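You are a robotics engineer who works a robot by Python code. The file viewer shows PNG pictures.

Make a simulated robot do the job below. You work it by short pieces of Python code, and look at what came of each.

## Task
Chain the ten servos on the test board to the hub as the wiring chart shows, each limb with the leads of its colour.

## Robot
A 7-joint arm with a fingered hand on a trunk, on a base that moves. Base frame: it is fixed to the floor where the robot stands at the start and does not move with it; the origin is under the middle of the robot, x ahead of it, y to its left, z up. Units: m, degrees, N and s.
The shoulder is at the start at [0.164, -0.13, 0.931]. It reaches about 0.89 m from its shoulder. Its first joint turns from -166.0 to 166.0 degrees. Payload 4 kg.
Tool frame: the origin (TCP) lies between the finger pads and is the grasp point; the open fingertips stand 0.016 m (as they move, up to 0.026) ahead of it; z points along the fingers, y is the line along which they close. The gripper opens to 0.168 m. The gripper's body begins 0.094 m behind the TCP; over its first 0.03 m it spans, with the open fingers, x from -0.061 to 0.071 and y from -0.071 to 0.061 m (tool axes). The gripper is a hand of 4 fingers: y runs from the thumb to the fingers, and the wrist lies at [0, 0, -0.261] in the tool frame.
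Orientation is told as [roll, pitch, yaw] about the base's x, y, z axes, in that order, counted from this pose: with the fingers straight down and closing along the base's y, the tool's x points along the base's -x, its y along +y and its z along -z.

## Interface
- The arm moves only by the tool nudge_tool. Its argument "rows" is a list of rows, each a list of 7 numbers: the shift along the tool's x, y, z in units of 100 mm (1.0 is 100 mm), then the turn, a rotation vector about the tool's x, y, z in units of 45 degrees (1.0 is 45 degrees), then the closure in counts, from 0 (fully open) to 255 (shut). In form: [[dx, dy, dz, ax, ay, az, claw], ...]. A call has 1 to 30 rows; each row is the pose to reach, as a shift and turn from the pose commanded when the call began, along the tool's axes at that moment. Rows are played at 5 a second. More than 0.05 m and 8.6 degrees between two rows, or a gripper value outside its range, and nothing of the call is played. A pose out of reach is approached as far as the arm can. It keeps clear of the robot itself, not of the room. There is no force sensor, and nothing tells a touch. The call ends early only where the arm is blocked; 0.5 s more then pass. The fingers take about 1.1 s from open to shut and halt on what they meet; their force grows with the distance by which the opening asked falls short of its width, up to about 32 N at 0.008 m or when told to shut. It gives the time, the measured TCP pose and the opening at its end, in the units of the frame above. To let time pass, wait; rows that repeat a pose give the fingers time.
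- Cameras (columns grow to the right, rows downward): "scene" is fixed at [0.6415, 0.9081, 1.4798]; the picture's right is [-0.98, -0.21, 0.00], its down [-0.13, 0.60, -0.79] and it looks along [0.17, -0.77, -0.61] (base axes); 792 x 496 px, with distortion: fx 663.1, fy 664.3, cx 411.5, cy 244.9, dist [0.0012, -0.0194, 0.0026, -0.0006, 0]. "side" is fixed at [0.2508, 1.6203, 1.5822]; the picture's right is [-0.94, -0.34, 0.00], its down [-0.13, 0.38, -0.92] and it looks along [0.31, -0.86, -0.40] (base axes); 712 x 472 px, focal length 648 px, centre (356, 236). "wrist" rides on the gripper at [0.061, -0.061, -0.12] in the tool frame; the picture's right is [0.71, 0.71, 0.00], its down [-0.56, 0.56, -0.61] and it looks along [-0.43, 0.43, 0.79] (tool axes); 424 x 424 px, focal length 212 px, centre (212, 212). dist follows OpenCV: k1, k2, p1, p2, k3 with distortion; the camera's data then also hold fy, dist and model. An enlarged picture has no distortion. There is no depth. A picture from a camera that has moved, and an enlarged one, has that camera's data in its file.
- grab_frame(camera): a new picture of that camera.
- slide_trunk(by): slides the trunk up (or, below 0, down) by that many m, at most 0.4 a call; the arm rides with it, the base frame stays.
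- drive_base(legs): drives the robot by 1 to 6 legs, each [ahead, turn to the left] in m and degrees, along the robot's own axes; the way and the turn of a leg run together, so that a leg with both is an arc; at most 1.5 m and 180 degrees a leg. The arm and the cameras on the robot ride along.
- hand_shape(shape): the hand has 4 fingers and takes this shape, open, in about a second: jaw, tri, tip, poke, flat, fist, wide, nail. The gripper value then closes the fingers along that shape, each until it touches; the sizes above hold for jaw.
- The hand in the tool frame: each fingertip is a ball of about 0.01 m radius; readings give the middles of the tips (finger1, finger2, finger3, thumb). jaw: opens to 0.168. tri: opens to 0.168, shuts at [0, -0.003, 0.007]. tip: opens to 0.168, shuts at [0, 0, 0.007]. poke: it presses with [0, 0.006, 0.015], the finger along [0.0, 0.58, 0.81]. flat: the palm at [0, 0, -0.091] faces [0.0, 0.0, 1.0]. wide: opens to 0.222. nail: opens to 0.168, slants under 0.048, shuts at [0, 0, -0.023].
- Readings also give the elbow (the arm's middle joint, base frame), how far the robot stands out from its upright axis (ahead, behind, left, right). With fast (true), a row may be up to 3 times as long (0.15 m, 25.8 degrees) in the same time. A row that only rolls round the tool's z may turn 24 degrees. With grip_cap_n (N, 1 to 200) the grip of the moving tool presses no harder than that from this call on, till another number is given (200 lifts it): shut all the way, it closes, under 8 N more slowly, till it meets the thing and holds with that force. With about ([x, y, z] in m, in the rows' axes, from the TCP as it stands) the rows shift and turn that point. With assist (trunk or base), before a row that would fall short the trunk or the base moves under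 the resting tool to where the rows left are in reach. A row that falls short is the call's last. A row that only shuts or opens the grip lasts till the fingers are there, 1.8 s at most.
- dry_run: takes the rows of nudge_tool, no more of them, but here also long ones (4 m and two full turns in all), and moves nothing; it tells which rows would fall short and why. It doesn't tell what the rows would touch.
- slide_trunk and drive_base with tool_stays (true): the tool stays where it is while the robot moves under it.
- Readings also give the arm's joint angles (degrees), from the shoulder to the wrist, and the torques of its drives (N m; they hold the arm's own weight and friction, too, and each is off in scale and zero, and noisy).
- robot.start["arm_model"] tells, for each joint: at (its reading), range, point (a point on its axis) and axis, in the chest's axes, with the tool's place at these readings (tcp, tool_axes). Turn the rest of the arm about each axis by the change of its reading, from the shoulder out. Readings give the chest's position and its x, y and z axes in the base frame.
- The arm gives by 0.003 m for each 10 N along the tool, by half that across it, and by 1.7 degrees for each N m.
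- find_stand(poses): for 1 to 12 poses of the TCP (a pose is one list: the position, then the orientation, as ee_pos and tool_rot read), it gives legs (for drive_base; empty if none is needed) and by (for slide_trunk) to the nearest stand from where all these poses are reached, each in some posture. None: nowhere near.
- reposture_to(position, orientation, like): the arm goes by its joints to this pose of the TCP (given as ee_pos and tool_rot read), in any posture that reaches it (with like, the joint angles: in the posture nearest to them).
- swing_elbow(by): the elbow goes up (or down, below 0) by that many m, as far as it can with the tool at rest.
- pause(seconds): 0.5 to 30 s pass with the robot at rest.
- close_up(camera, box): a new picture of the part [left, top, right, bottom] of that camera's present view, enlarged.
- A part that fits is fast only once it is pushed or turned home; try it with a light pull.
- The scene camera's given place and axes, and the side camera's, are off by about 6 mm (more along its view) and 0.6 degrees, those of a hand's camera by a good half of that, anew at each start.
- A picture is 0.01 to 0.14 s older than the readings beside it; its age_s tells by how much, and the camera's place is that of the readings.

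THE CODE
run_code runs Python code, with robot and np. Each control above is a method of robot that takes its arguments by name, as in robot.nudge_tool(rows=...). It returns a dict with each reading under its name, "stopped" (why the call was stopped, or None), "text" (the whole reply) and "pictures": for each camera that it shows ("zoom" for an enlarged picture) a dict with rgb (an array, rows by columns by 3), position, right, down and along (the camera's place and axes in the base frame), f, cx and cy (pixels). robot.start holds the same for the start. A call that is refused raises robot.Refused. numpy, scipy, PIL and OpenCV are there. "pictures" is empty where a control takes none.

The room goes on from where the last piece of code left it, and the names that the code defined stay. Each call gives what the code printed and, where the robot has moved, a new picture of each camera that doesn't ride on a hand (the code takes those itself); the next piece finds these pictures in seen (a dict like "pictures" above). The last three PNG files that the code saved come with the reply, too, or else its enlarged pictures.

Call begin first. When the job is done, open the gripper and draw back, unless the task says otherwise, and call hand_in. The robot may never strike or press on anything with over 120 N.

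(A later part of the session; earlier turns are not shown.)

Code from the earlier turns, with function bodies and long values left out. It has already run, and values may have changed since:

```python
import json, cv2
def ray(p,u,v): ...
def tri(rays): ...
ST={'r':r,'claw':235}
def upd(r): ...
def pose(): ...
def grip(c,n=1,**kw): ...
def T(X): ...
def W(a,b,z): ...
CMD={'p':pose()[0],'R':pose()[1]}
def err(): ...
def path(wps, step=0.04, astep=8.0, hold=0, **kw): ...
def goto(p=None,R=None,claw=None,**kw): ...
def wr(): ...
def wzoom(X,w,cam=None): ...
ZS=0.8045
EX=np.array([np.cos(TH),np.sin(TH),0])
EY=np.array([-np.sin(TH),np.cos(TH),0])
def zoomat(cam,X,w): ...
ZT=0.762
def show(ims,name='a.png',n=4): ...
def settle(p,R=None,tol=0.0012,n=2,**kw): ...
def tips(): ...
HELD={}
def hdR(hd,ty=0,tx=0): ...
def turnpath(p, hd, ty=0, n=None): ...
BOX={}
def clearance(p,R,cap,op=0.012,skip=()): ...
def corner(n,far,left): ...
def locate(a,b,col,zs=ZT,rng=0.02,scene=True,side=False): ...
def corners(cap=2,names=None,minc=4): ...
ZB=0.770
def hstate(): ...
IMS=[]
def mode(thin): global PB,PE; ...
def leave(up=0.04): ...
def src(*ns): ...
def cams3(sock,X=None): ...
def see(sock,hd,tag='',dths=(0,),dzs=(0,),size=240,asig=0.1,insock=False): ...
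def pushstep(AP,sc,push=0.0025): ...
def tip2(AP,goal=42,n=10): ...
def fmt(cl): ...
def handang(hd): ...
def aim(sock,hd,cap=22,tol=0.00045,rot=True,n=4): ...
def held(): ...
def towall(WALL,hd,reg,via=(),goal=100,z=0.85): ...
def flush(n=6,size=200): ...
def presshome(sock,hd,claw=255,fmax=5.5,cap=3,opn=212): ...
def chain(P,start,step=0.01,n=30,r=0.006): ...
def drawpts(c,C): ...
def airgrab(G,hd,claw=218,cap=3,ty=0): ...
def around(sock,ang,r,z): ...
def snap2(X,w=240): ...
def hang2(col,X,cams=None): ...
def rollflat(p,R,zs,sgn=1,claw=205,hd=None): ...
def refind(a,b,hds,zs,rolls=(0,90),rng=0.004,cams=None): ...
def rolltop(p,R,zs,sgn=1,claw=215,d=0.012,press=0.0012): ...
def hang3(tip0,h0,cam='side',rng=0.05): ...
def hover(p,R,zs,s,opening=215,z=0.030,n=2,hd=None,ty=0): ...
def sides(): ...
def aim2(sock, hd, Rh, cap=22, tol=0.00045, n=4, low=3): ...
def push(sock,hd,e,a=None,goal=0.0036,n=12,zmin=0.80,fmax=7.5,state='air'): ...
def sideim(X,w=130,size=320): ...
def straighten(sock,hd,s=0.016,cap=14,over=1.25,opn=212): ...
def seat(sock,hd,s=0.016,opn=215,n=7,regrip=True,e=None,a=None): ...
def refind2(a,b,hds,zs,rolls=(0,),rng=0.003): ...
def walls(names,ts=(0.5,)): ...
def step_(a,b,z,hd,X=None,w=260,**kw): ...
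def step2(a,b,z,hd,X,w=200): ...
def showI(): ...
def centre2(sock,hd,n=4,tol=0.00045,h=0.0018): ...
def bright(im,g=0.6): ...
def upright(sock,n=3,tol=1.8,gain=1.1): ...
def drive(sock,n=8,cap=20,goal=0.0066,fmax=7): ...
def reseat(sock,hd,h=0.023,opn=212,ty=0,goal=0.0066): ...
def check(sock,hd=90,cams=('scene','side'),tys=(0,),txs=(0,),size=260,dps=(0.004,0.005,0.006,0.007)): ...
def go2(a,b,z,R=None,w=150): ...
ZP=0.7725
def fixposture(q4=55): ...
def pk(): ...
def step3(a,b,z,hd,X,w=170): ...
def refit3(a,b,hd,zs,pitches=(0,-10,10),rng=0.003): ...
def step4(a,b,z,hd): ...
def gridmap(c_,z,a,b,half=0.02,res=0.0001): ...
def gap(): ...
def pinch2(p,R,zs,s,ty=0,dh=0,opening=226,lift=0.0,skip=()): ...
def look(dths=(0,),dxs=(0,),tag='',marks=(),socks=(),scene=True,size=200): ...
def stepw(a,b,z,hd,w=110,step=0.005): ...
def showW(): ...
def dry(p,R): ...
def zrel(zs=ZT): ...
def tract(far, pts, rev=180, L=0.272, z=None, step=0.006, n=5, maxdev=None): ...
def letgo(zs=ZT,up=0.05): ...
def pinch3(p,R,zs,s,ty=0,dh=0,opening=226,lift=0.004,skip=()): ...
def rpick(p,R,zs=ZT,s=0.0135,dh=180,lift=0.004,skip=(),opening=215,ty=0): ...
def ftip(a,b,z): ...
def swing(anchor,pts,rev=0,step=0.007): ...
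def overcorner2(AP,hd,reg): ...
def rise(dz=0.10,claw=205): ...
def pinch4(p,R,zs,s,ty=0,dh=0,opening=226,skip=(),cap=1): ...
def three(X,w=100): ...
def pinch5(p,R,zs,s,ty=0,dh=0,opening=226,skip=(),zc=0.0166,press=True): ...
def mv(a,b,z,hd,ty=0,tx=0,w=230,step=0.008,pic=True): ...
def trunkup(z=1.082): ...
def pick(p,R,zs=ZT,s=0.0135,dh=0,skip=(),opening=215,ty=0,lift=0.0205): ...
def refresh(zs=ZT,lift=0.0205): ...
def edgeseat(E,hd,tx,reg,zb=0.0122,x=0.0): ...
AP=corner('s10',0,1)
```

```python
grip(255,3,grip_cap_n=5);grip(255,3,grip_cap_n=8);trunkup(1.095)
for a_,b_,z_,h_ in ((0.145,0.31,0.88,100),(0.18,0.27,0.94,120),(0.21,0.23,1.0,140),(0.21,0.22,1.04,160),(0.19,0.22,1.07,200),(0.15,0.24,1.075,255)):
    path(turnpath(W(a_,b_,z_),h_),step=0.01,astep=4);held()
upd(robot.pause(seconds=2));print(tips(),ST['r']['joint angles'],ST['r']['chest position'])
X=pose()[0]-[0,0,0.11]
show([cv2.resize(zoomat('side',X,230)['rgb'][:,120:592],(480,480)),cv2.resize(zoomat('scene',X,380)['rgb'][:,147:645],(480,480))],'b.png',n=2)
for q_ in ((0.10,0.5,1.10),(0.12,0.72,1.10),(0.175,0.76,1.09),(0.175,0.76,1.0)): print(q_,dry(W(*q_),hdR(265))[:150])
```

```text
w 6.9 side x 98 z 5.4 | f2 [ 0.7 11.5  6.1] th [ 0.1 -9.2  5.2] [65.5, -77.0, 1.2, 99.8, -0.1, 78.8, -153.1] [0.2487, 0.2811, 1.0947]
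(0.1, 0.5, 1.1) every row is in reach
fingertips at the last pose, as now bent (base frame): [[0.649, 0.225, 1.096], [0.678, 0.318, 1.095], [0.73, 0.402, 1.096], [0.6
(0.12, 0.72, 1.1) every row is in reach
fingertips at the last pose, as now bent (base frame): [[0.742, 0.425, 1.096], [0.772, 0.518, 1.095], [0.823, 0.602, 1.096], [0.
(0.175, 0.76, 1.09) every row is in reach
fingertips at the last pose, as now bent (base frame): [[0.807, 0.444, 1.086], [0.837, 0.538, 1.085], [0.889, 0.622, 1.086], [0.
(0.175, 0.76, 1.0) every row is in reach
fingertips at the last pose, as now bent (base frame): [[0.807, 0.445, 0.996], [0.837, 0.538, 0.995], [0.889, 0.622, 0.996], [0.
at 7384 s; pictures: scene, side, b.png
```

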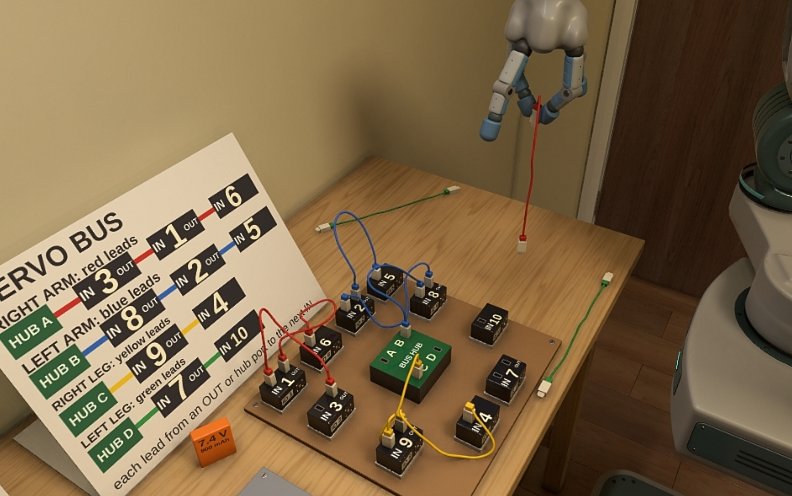

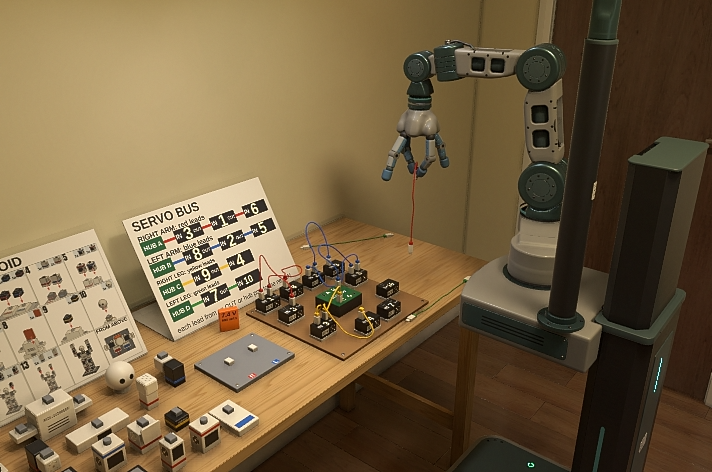

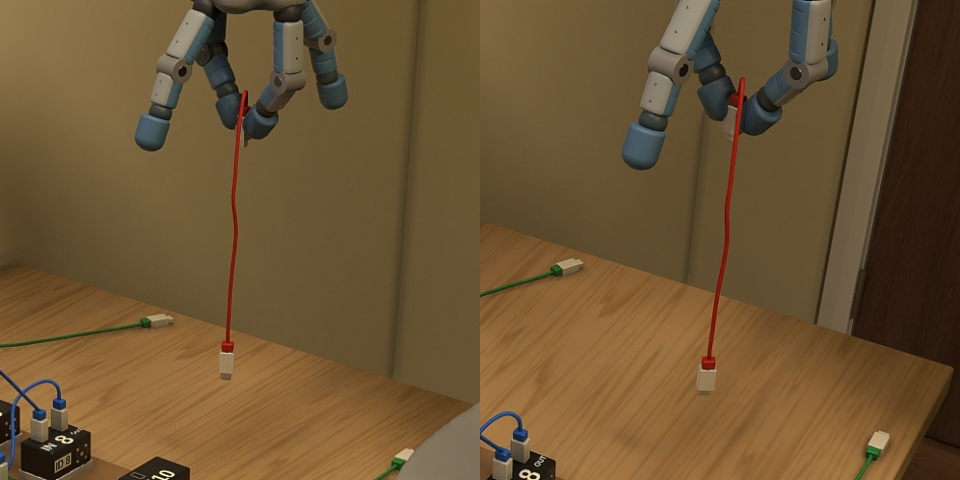

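```python
p_,R_=pose();cs_=[zoomat('scene',X,380),zoomat('side',X,230)]
B,r=tri([ray(cs_[0],147+(709-480)*498/480,362*498/480),ray(cs_[1],120+227*472/480,347*472/480)]);print(T(B),r,R_.T@(B-p_))
tip,h=hang2('red',B,cams=[zoomat('scene',B-[0,0,0.012],120),zoomat('side',B-[0,0,0.012],90)])
print(np.round(R_.T@(tip-p_)*1000))
ST['reg']=None;IMS.clear();look((0,-10,-20),(0,0.002,-0.002),tag='held');show(IMS[-1],'b.png');IMS.clear()
```

```text
[0.1343 0.2759 0.8822] [np.float64(0.0007018850344789644), np.float64(0.0007018850344789114)] [-0.0299  0.0255  0.1926]
boot [0.1336 0.2771 0.8829] [0.0001 0.0001] [np.float64(5.0), np.float64(4.9)]
hang tip [0.1347 0.2759 0.8513] thin axis heading 120 [119, 84]
[-30.  25. 223.]
held piv 92 s 14.9 off 1.2 lean -3 tw -0 y -1.0 [53, 61] w 6.9
at 7384 s; pictures: a.png, b.png
```

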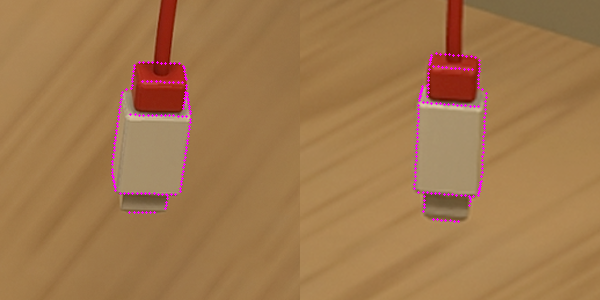

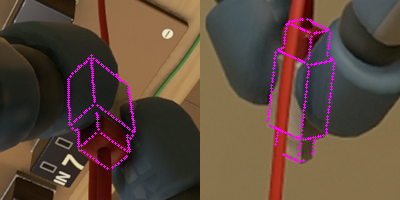

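```python
rel=tip-pose()[0]
for a_,b_,z_ in ((0.125,0.27,1.11),(0.125,0.50,1.11),(0.135,0.70,1.105),(0.18,0.764,1.07),(0.18,0.764,1.015)):
    goto(W(a_,b_,z_),step=0.012);held()
upd(robot.pause(seconds=2));print(ST['r']['joint angles'],ST['r']['chest position'])
Xh=pose()[0]+rel+[0,0,0.031]
tip,h=hang2('red',Xh)
```

```text
[-6.8, -50.9, 43.6, 46.3, -1.4, 90.0, -105.5] [0.2489, 0.2818, 1.0754]
boot [0.1645 0.7953 0.8207] [0.0004 0.0004] [np.float64(4.6), np.float64(4.9)]
hang tip [0.1647 0.7951 0.7892] thin axis heading 124 [78, 129]
at 7401 s; pictures: scene, side, a.png
```

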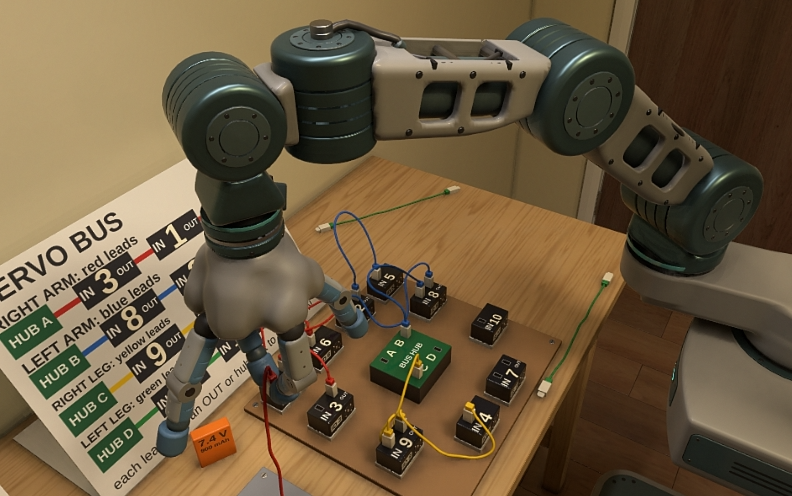

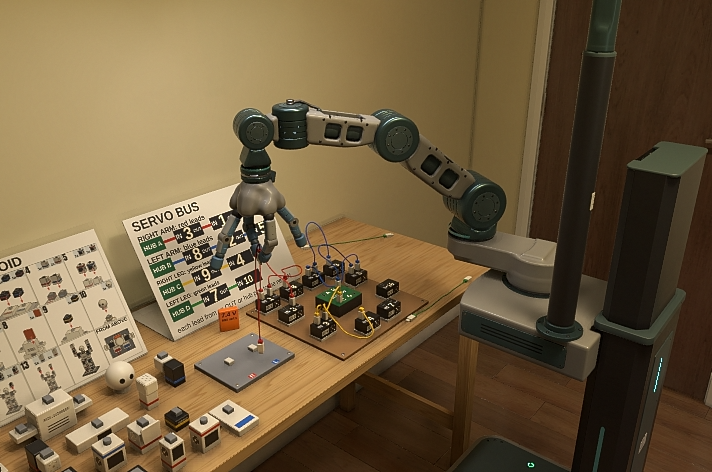

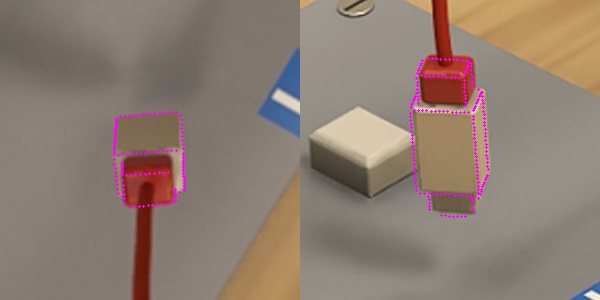

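```python
spot=W(0.163,0.80,ZP);S=CMD['p']+(spot-tip);u=np.cos(np.radians(288))*EX+np.sin(np.radians(288))*EY
goto(S+[0,0,0.006],step=0.005,hold=4);goto(S-[0,0,0.001],step=0.003,hold=1);I=[]
for i,(dx,dz) in enumerate(((.015,.003),(.035,.009),(.06,.02),(.085,.038),(.11,.06))):
    goto(S+u*dx-[0,0,dz],step=0.010);held()
    if i in (1,2,4): I.append(sideim(spot+u*0.02+[0,0,0.01],110,300))
print(T(pose()[0]));show(I+[cv2.resize(wzoom(spot,120)['rgb'],(300,300))],n=4)
```

```text
[0.2136 0.6641 0.9408]
at 7411 s; pictures: scene, side, a.png
```

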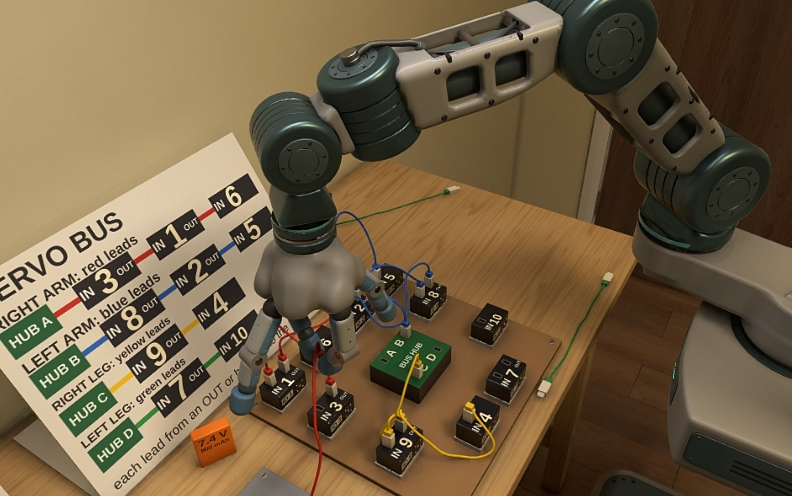

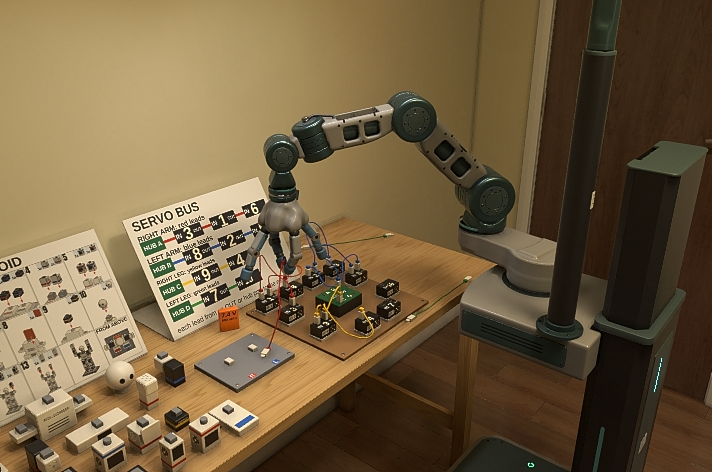

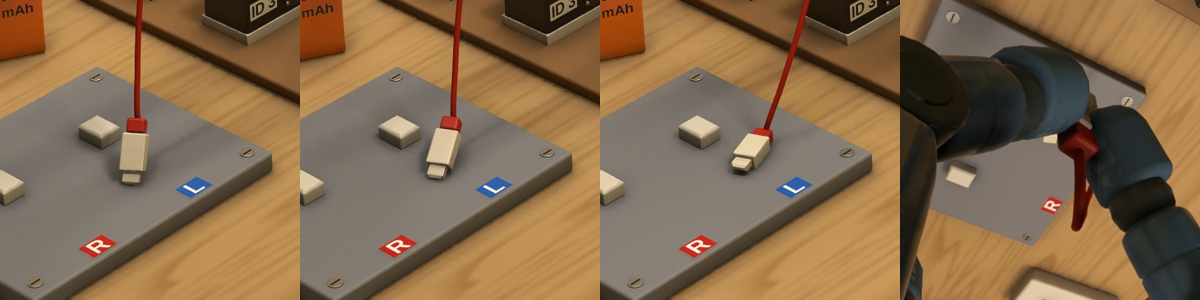

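```python
I=[];X=W(0.21,0.60,0.84);ST['hd']=255
mv(0.205,0.625,0.91,262,w=300,pic=False)
mv(0.20,0.585,0.885,266,w=300)
mv(0.20,0.55,0.865,268,w=300)
mv(0.217,0.534,0.85,270,w=300,step=0.005)
showI();print(tips(),ST['r']['joint angles'])
sock,hd='A',270;IMS.clear()
e,a=see(sock,hd,'over',dths=(0,-6,6,-12),dzs=(0,0.002),size=260);show(IMS[-1]+[sideim(spot,130,260)],'b.png');IMS.clear()
```

```text
w 7.8 side x 98 z 5.4 | f2 [ 0.3 12.7  5.3] th [-0.4 -9.2  5.2] [27.2, -69.3, 35.8, 94.4, 0.1, 50.0, -137.3]
over tip [-0.7  4.4 19.5] ang [ 3.  -1.4  0.5] | piv 92 s 14.2 off 1.2 [65, 72, 69] errz 1.0 w 7.8
at 7417 s; pictures: scene, side, a.png, b.png
```

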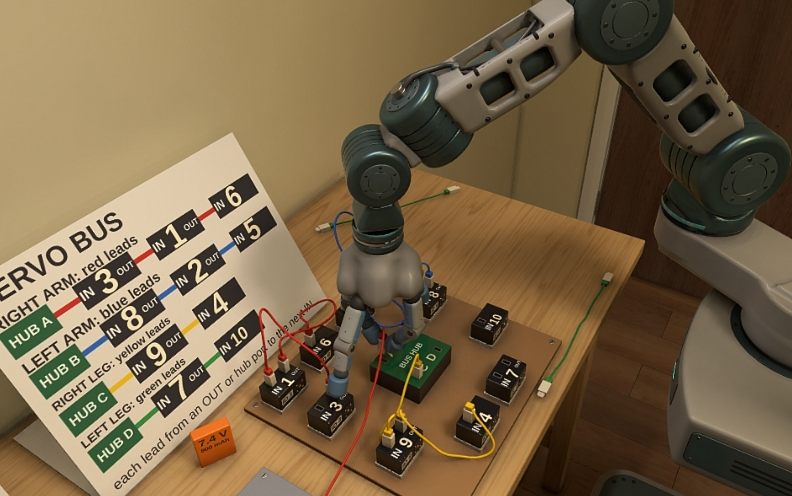

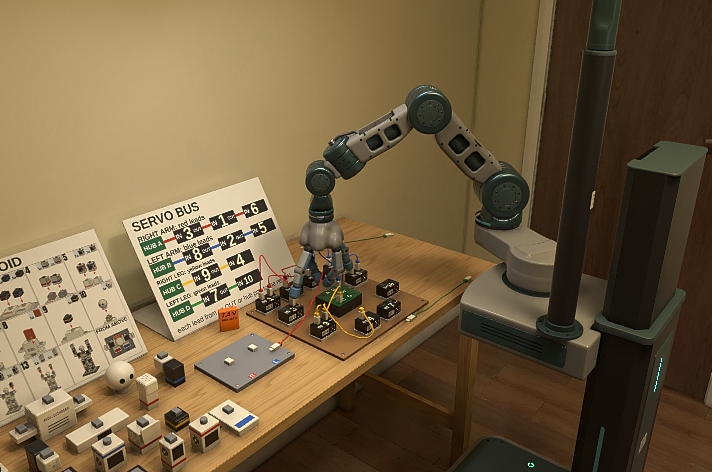

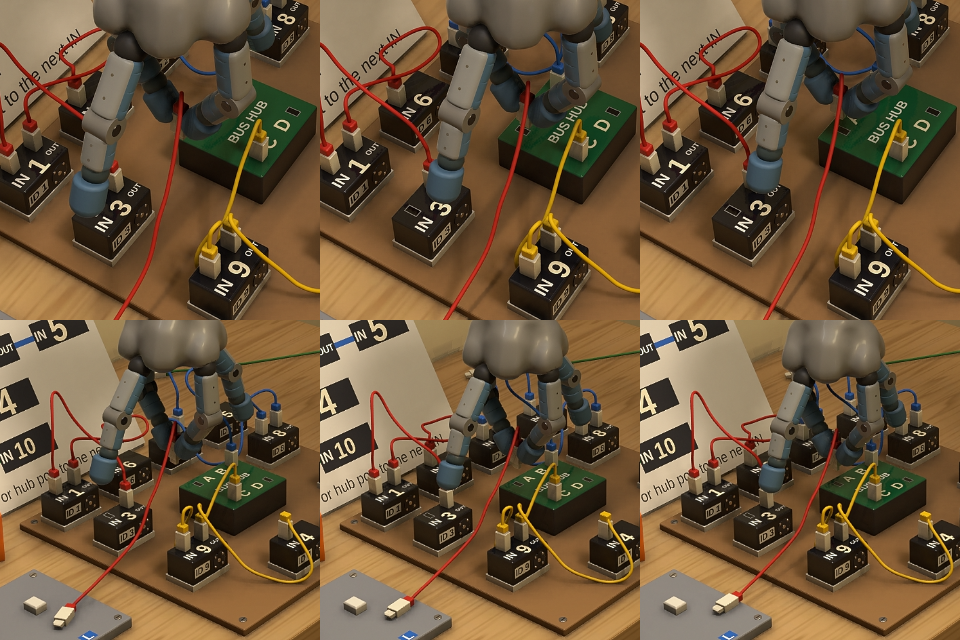

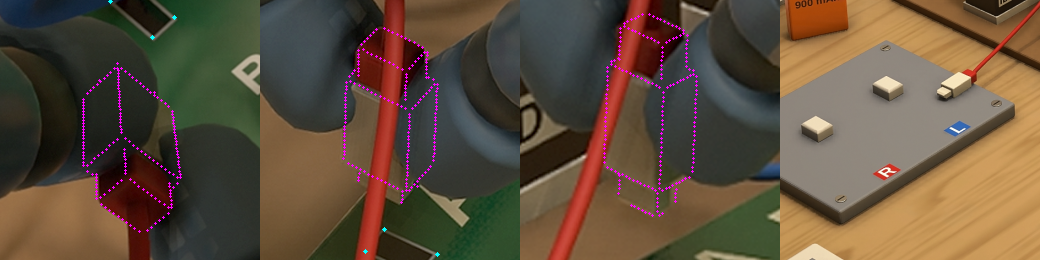

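```python
e,a=aim(sock,hd)
for cap,op in ((1,0.022),(3,0.012),(25,0.012)): print(cap,fmt(clearance(CMD['p']-[0,0,e[2]+0.008],CMD['R'],cap,op)))
flush(6,190)
```

```text
10mm tip [-0.5  0.5 10.4] ang [ 1.5 -2.5  0.2] | piv 93 s 14.0 off 1.5 [62, 73, 63] errz -0.6 w 7.0 
4mm tip [-0.6  0.2  4.3] ang [-0.5 -0.1  0.7] | piv 93 s 15.1 off 2.1 [54, 62, 57] errz 0.7 w 7.0 
ctr tip [-0.1  0.4  1. ] ang [-0.5 -1.3  0.8] | piv 94 s 14.0 off 1.6 [57, 71, 69] errz 0.6 w 7.0 
hand [-1.5  2.5 -0.2] clear at 4 mm deep {'rear': (3.3, 's3'), 'pinch': (4.2, 'plugC'), 'front': (20.9, 'plugB')}
1 {'rear': (12.9, 's3'), 'pinch': (-1.4, 'plugC'), 'front': (10.9, 'plug8i')}
3 {'rear': (5.5, 's3'), 'pinch': (1.3, 'plugC'), 'front': (17.4, 'plug8i')}
25 {'rear': (-0.6, 's3'), 'pinch': (1.3, 'plugC'), 'front': (19.5, 'hub')}
at 7421 s; pictures: scene, side, a.png
```

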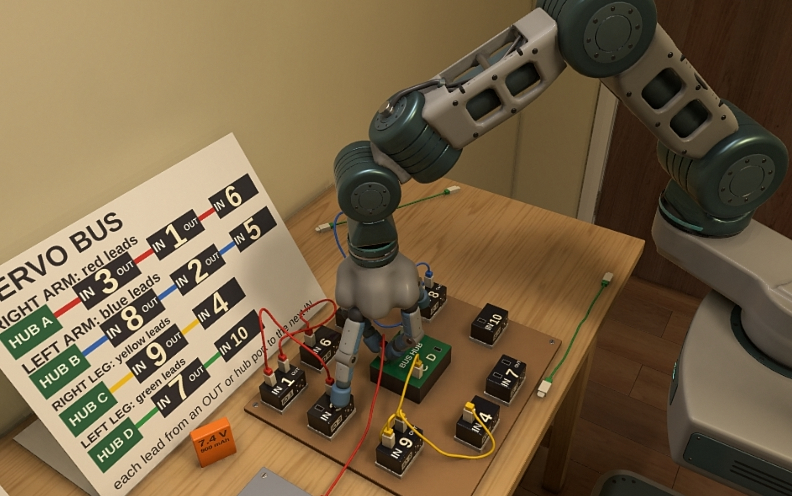

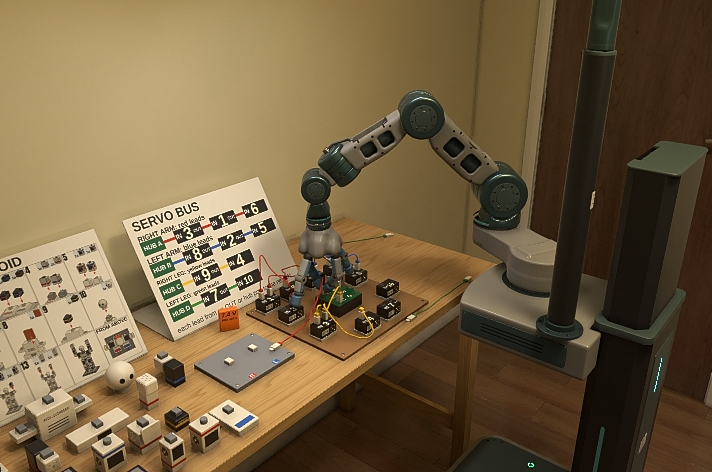

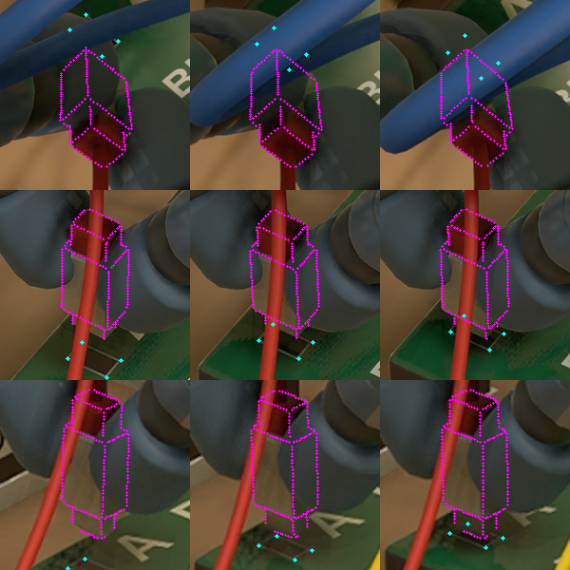

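```python
e,a=push(sock,hd,e,a,n=10)
print(fmt(clearance(pose()[0],pose()[1],25,0.010)))
if e[2]<-0.0033: seat(sock,hd,regrip=False,e=e,a=a,opn=231)
flush(7,170)
```

```text
down tip [ 0.7  0.6 -0.4] ang [-0.   0.   0.5] | piv 93 s 14.4 off 1.8 [36, 66, 69] errz 1.0 w 7.3 
push tip [ 0.8  0.4 -1.4] ang [ 0.1 -0.1  0.1] | piv 93 s 13.0 off 1.4 [40, 67, 70] errz 1.6 w 7.9 
push tip [ 0.8  0.6 -1.9] ang [ 0.9 -0.3 -0.4] | piv 93 s 13.7 off 1.8 [34, 68, 71] errz 2.8 w 8.0 
push tip [ 0.3  0.5 -3.1] ang [ 1.  -0.5  0.3] | piv 93 s 12.6 off 1.4 [36, 61, 66] errz 5.1 w 8.2 
push tip [ 0.1  0.6 -3.3] ang [ 0.2 -2.   0.3] | piv 94 s 12.8 off 1.7 [30, 63, 66] errz 3.1 w 8.2 
push tip [ 0.1  1.  -4.8] ang [-0.2 -0.1  0.6] | piv 93 s 13.4 off 2.4 [23, 69, 72] errz 4.7 w 8.2 
z 0.8250 front [98.  5.] rear [-97.   5.]
{'rear': (2.1, 's3'), 'pinch': (4.6, 'plugC'), 'front': (20.1, 'plugB')}
seat tip [ 0.4  0.4 -6.9] ang [ 0.1  0.1 -0.5] | piv 93 s 12.8 off 1.7 [28, 70, 69] errz 4.1 w 8.2 
insock tip [ 0.7  0.2 -7. ] ang [ 0.7 -0.1 -1. ] | piv 93 s 21.4 off 1.1 y -0.6 [29, 96, 84]
DEPTH 7.0
at 7439 s; pictures: scene, side, a.png
```

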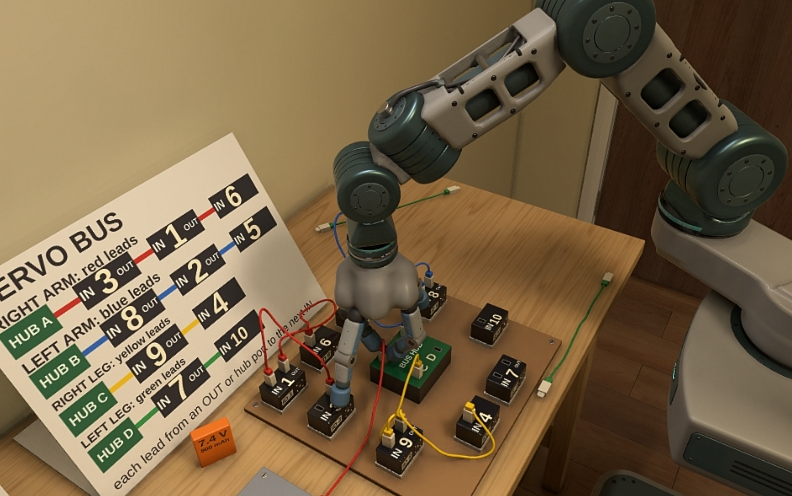

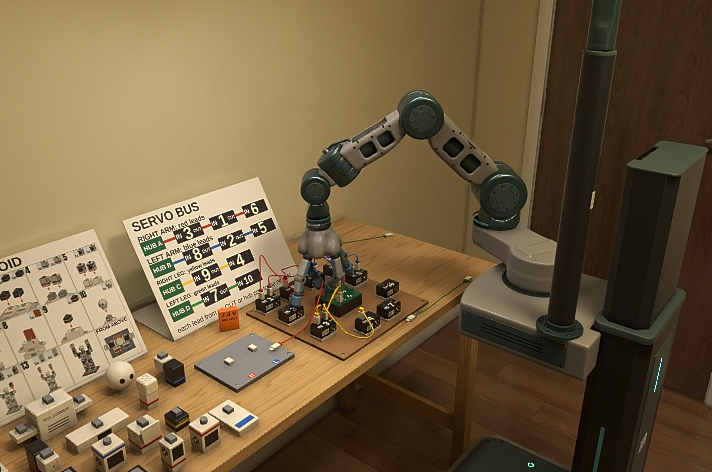

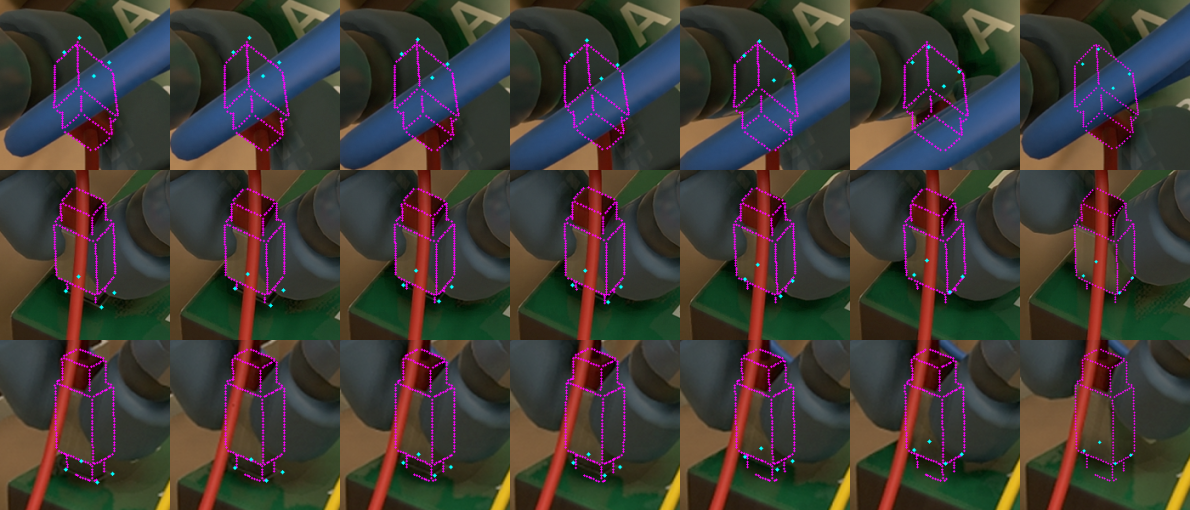

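```python
print(tips());I=[];X=W(0.22,0.50,0.87)
goto(CMD['p']+[0,0,0.012],step=0.004,hold=1);I.append(snap2(X,260))
goto(CMD['p']+[0,0,0.02],claw=215,step=0.005,hold=1);I.append(snap2(X,260))
goto(CMD['p']+[0,0,0.03],claw=208,step=0.006,hold=1);I.append(snap2(X,260))
goto(CMD['p']+[0,0,0.04],step=0.008,hold=1);I.append(snap2(X,260))
show([cv2.resize(i[k],(280,280)) for k in range(2) for i in I],n=4)
```

```text
w 16.1 side x 98 z 5.3 | f2 [-0.2 15.4  4.7] th [  0.2 -12.2   4.1]
at 7445 s; pictures: scene, side, a.png
```

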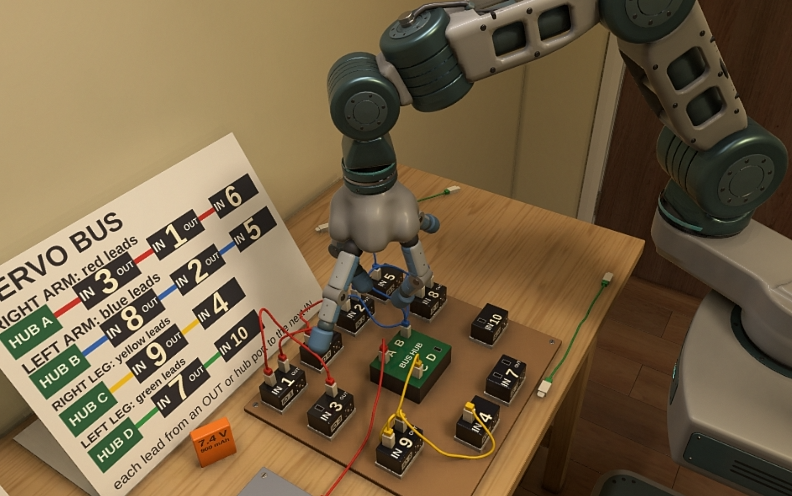

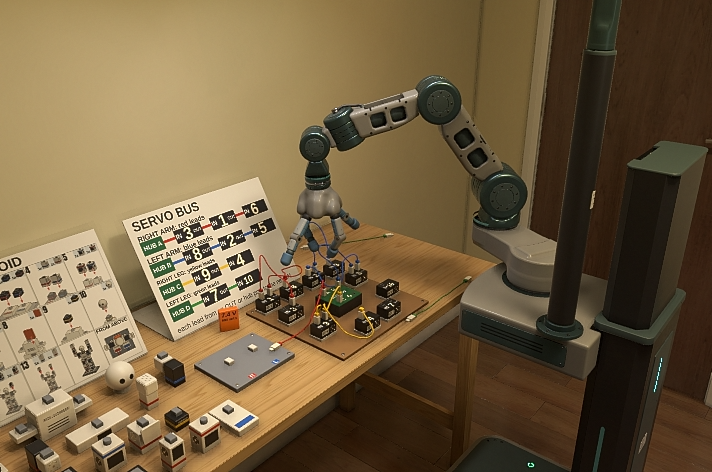

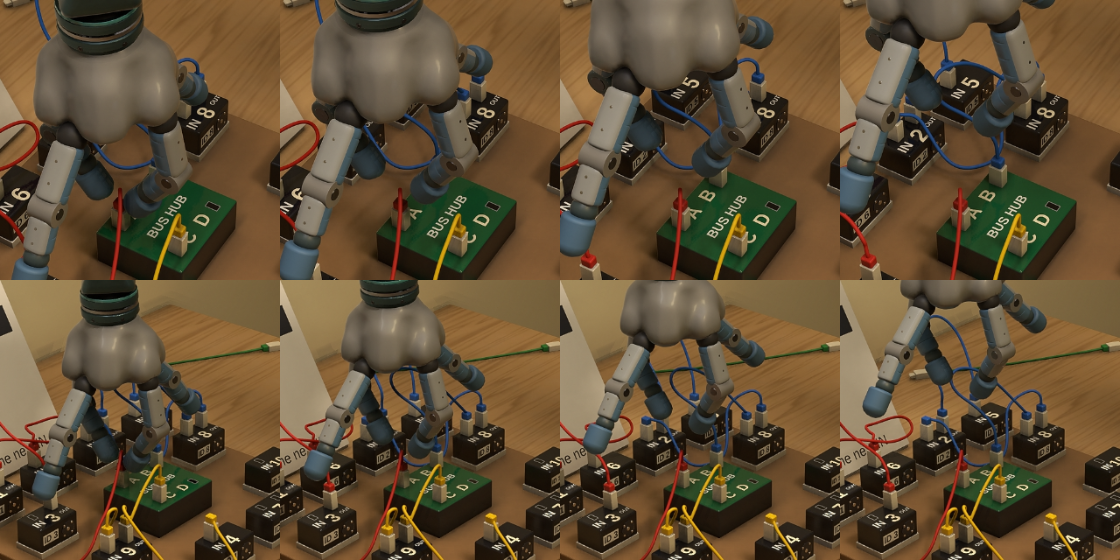

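```python
goto(CMD['p']+[0,0,0.04]);path(turnpath(W(0.12,0.36,0.98),180),hold=1);IMS.clear()
for s_ in ('A','C','B','3o'): check(s_,size=200)
flush(4)
path(turnpath(W(0.14,0.62,0.97),100));path(turnpath(W(0.172,0.74,0.92),100))
settle(W(0.172,0.742,0.865),hdR(100),claw=200,tol=0.002,step=0.015)
mode(False);p,R,ims=locate(0.172,0.748,'red',zs=ZP,rng=0.02,scene=False,side=False)
c=T(p-R[:,2]*0.00975);h=np.degrees(np.arctan2(R[:,2]@EY,R[:,2]@EX))
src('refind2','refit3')
cw=wr();show(ims+[cv2.resize(bright(cw['rgb']),(300,300)),sideim(p,130,300)],'b.png');print(ST['r']['joint angles'])
```

```text
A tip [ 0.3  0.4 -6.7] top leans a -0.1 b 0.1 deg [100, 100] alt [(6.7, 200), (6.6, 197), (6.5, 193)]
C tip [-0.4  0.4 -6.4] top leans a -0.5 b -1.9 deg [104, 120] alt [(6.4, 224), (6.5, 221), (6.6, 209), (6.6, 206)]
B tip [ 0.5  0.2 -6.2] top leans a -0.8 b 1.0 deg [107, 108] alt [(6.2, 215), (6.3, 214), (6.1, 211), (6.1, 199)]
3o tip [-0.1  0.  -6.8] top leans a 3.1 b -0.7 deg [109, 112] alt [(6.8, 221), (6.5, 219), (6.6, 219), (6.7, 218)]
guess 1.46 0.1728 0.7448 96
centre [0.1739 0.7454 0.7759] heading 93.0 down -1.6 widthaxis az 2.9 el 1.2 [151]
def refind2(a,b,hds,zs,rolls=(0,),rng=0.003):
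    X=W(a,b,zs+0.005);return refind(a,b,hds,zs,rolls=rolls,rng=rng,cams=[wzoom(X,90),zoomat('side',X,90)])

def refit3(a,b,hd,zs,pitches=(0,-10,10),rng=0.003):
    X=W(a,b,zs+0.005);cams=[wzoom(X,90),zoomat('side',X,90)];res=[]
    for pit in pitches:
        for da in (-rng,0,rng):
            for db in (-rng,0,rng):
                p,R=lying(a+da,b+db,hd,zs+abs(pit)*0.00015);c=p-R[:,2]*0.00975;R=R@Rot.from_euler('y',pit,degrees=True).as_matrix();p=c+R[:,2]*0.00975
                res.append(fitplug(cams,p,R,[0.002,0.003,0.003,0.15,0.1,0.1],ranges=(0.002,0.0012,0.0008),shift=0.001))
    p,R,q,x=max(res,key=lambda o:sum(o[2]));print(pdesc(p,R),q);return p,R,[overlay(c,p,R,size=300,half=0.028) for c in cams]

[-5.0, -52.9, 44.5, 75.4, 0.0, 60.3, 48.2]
at 7455 s; pictures: scene, side, a.png, b.png
```

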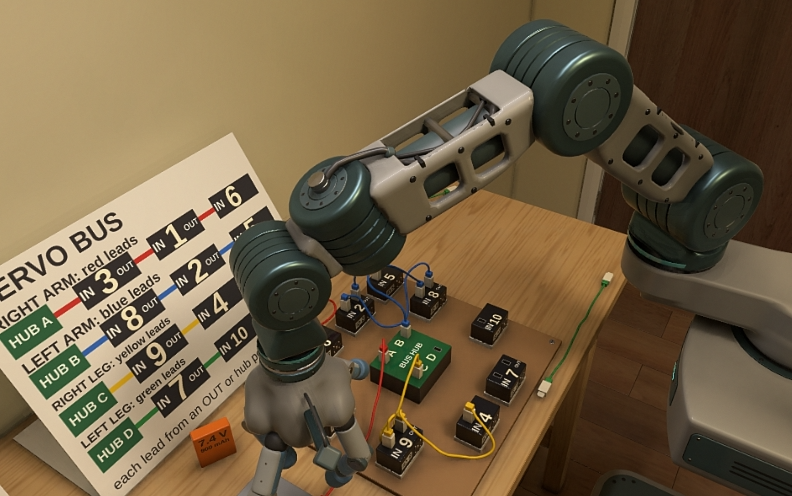

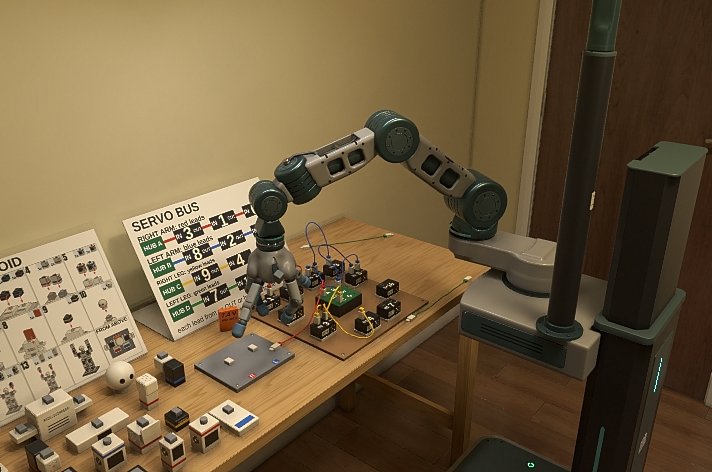

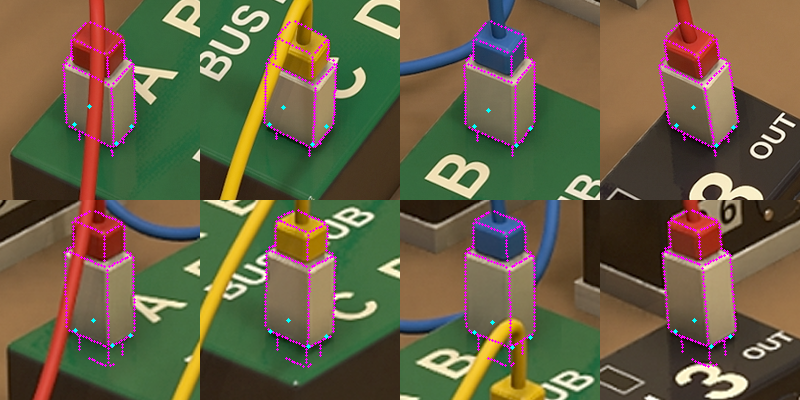

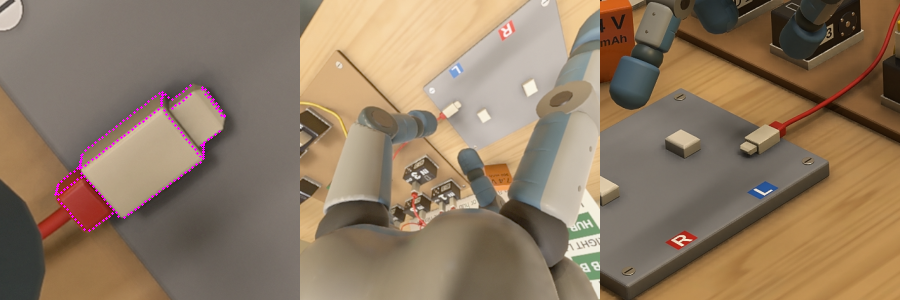

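```python
def pickL(p,R,zs,s=0.0135,dh=0,skip=(),opening=215,ty=0,lift=0.0205):
    zz=R[:,2];h=np.degrees(np.arctan2(zz@EY,zz@EX));hh=h+dh;hh+=360*round((ST['hd']-hh)/360);G=np.r_[(p-zz*s)[:2],0]
    settle(G+[0,0,zs+0.034],hdR(hh,ty),claw=opening,step=0.008,grip_cap_n=1);ST['hd']=hh
    c=T(p-zz*0.00975);p,R,ims=refind2(c[0],c[1],(h,),zs,rolls=(0,),rng=0.002);show(ims+[snap2(G+[0,0,zs+0.03]-zz*0.08,200)[1][30:290,30:290]],'b.png')
    G=pinch5(p,R,zs,s,ty=ty,dh=dh,skip=skip)
    for k in range(2):
        if ST['r']['grip_width']<0.0145 and gap()<0.032: break
        goto(CMD['p']+[0,0,0.0005],hold=3);print('  up',zrel(zs),tips())
    goto(G+[0,0,zs+0.0136],step=0.0012,hold=2);print('pressed',zrel(zs),np.round(err()[:3],1),tips())
    goto(G+[0,0,zs+lift],step=0.001,hold=1);held();print('lifted',tips());return p,R
p,R=pickL(p,R,ZP)
ST['reg']='9i';IMS.clear()
for a_,b_,z_,h_ in ((0.177,0.715,0.793,92),(0.18,0.687,0.791,90)):
    path(turnpath(W(a_,b_,z_),h_),step=0.003,astep=2);held();print(tips())
EDGE=W(0.18,0.676,ZB)
look((0,-8,8),(0,0.002,-0.002),tag='edge',marks=[EDGE])
cs=cams3('9i',W(0.18,0.68,ZB))
show([cv2.resize(i,(300,300)) for i in IMS[-1]+[bright(gridmap(c_,ZB,0.165,0.676,half=0.02,res=0.0001)) for c_ in cs[:2]]],n=5);IMS.clear()
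```

```text
centre [0.1731 0.7435 0.7762] heading 91.7 down 1.0 widthaxis az 1.7 el -0.5 [136, 102]
{'rear': (15.9, 's9'), 'pinch': (-0.0, 'plate'), 'front': (15.8, 'plate')}
closed at 17.2 [1.1 0.1 0.6] w 11.8 side x 121 z -10.0 | f2 [ 0.2 15.1  6. ] th [ -0.4 -14.1   6. ]
pressed 16.8 [-1.1 -0.2  3.2] w 12.3 side x 121 z -10.0 | f2 [ 0.2 15.1  6. ] th [ -0.4 -14.1   6. ]
lifted w 12.2 side x 122 z -10.5 | f2 [ 0.2 15.1  6. ] th [ -0.4 -14.1   6. ]
w 12.2 side x 122 z -10.5 | f2 [ 0.2 15.1  6. ] th [ -0.4 -14.1   6. ]
w 12.2 side x 122 z -10.5 | f2 [ 0.2 15.1  6. ] th [ -0.4 -14.1   6. ]
edge piv -1 s 14.4 off 8.1 lean 0 tw -0 y -0.5 [120, 72, 84] w 12.2 NOREG apex [ -7.4  -1.  -24.8]
at 7472 s; pictures: scene, side, b.png, a.png
```

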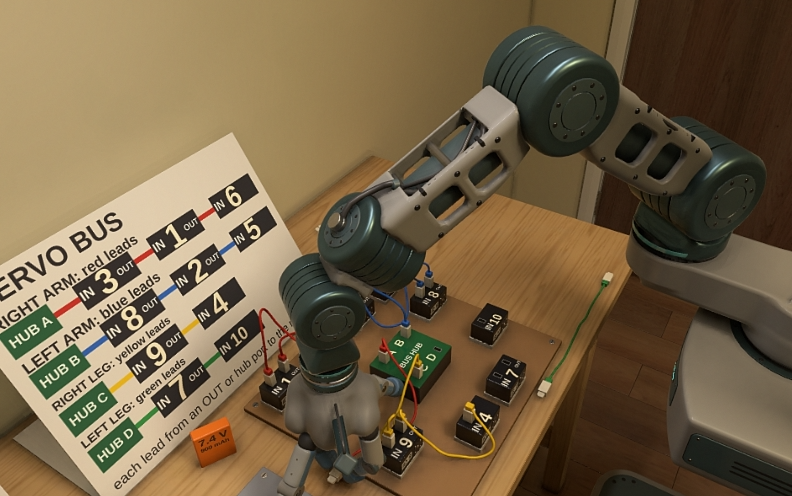

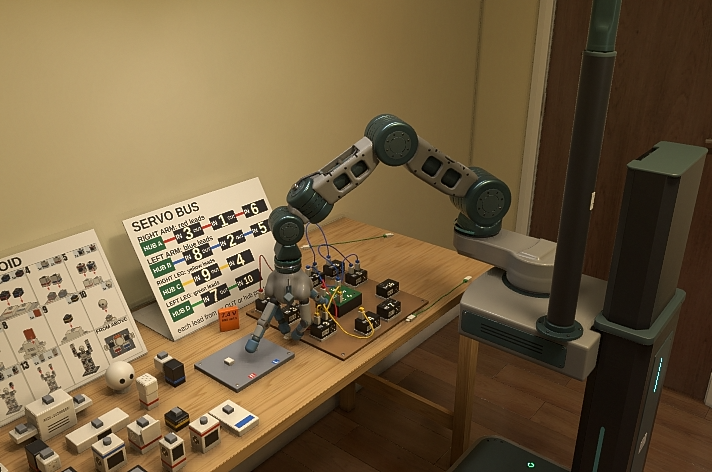

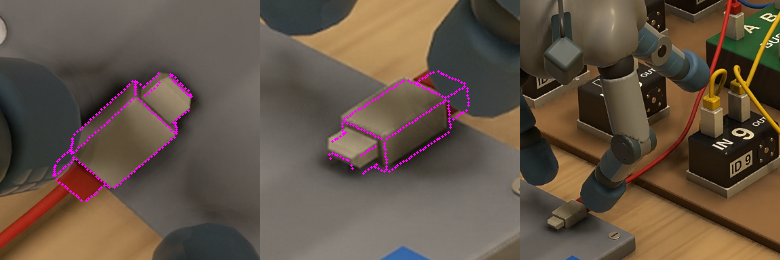

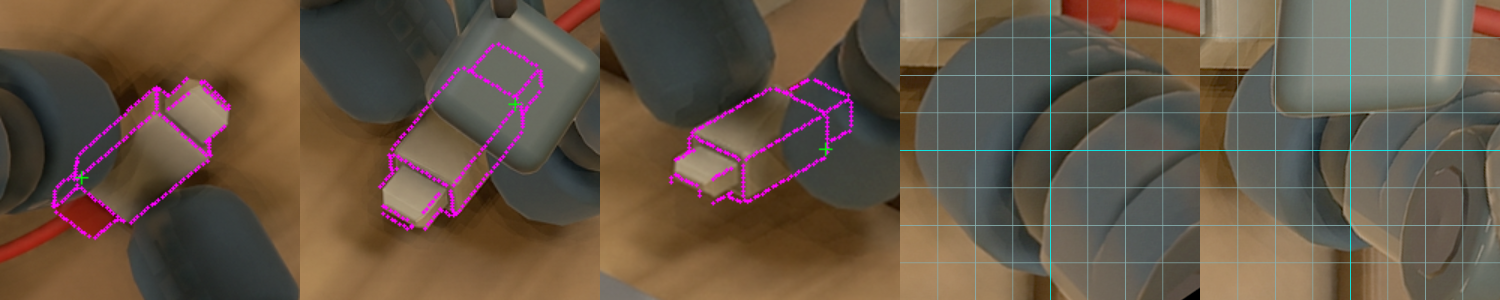

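```python
EDGE=W(0.18,0.673,ZB);IMS.clear()
print(fmt(clearance(W(0.18,0.6835,ZT+0.0165),hdR(90),1)))
goto(W(0.18,0.6832,0.790),step=0.002,hold=1);held()
for b_,z_ in ((0.6832,0.0215),(0.6835,0.019),(0.6845,0.017),(0.6855,0.0156)):
    goto(W(0.18,b_,ZT+z_),step=0.0015,hold=2);print(zrel(),np.round(err()[:3],1),tips());held()
    look((0,8,16),(0,0.002),tag='edge',marks=[EDGE])
flush(4,240)
```

```text
{'rear': (4.0, 'hub'), 'pinch': (15.2, 's9'), 'front': (6.3, 'plate'), 'palm': (15.8, 'plug9i')}
23.2 [ 0.3 -1.2  1.7] w 12.3 side x 122 z -10.5 | f2 [ 0.2 15.1  6. ] th [ -0.4 -14.1   6. ]
edge piv 12 s 15.5 off 7.2 lean 1 tw -0 y -0.4 [102, 77, 86] w 12.3 NOREG apex [ -3.9  -0.8 -22.9]
19.2 [ 0.5 -0.8  0.2] w 12.3 side x 122 z -10.5 | f2 [ 0.2 15.1  6. ] th [ -0.4 -14.1   6. ]
edge piv 23 s 16.2 off 5.4 lean 1 tw -2 y -0.1 [114, 68, 99] w 12.3 NOREG apex [ -4.5   0.6 -22.7]
17.5 [-1.  -0.1  0.5] w 12.3 side x 122 z -10.5 | f2 [ 0.2 15.1  6. ] th [ -0.4 -14.1   6. ]
edge piv 23 s 15.3 off 4.9 lean 1 tw -1 y -0.5 [107, 66, 99] w 12.3 NOREG apex [ -3.8  -1.6 -22.7]
16.9 [-0.1 -0.4  1.3] w 12.4 side x 122 z -10.5 | f2 [ 0.2 15.1  6. ] th [ -0.4 -14.1   6. ]
edge piv 22 s 14.4 off 3.6 lean 0 tw -1 y -0.5 [114, 73, 86] w 12.4  apex [ -2.4   0.2 -21. ]
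at 7477 s; pictures: scene, side, a.png
```

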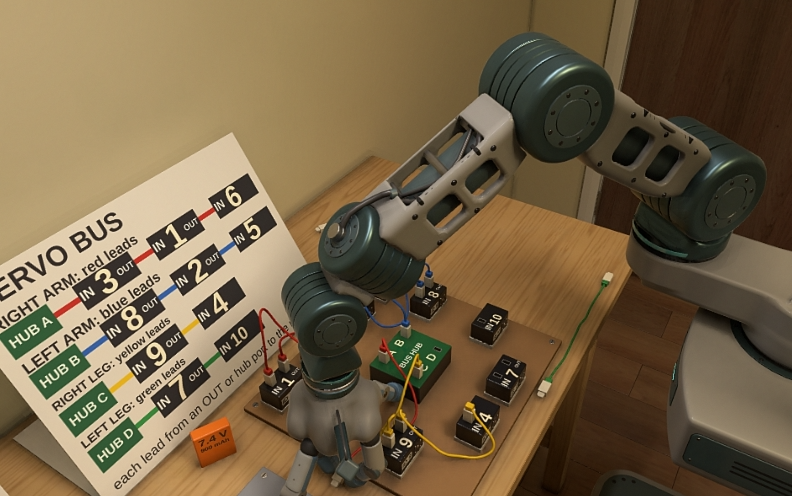

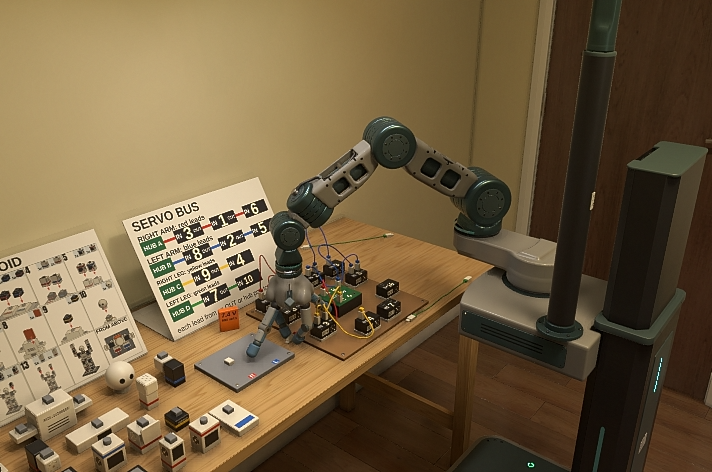

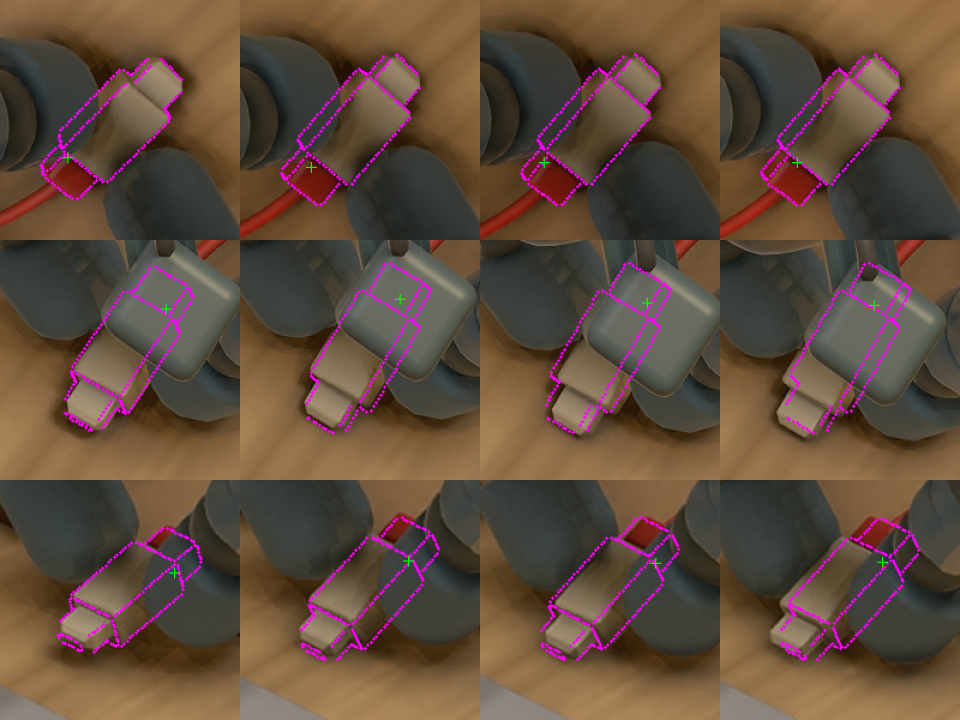

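```python
IMS.clear();I=[];X=W(0.2,0.61,0.82)
goto(W(0.18,0.6865,ZT+0.0185),step=0.001,hold=1);grip(255,3,grip_cap_n=2);ST['cap']=2
I.append(snap2(X,240))
goto(W(0.18,0.690,ZT+0.035),step=0.003,hold=1);held()
mv(0.185,0.715,0.815,92,w=240,step=0.005)
mv(0.195,0.725,0.845,100,w=240,step=0.005)
showI();print(corners(names=['s3','s9'],minc=1))
```

```text
[('s3', 0, 0, [(-135, 4)]), ('s3', 0, 1, [(115, 21), (125, 6)]), ('s3', 1, 0, [(-55, 1), (-35, 5)]), ('s9', 0, 0, [(-145, 8), (-135, 13), (-125, 3)]), ('s9', 0, 1, [(125, 6), (135, 18), (145, 8)]), ('s9', 1, 0, [(-35, 1), (-25, 17)]), ('s9', 1, 1, [(25, 22), (35, 9), (65, 6)])]
at 7484 s; pictures: scene, side, a.png
```

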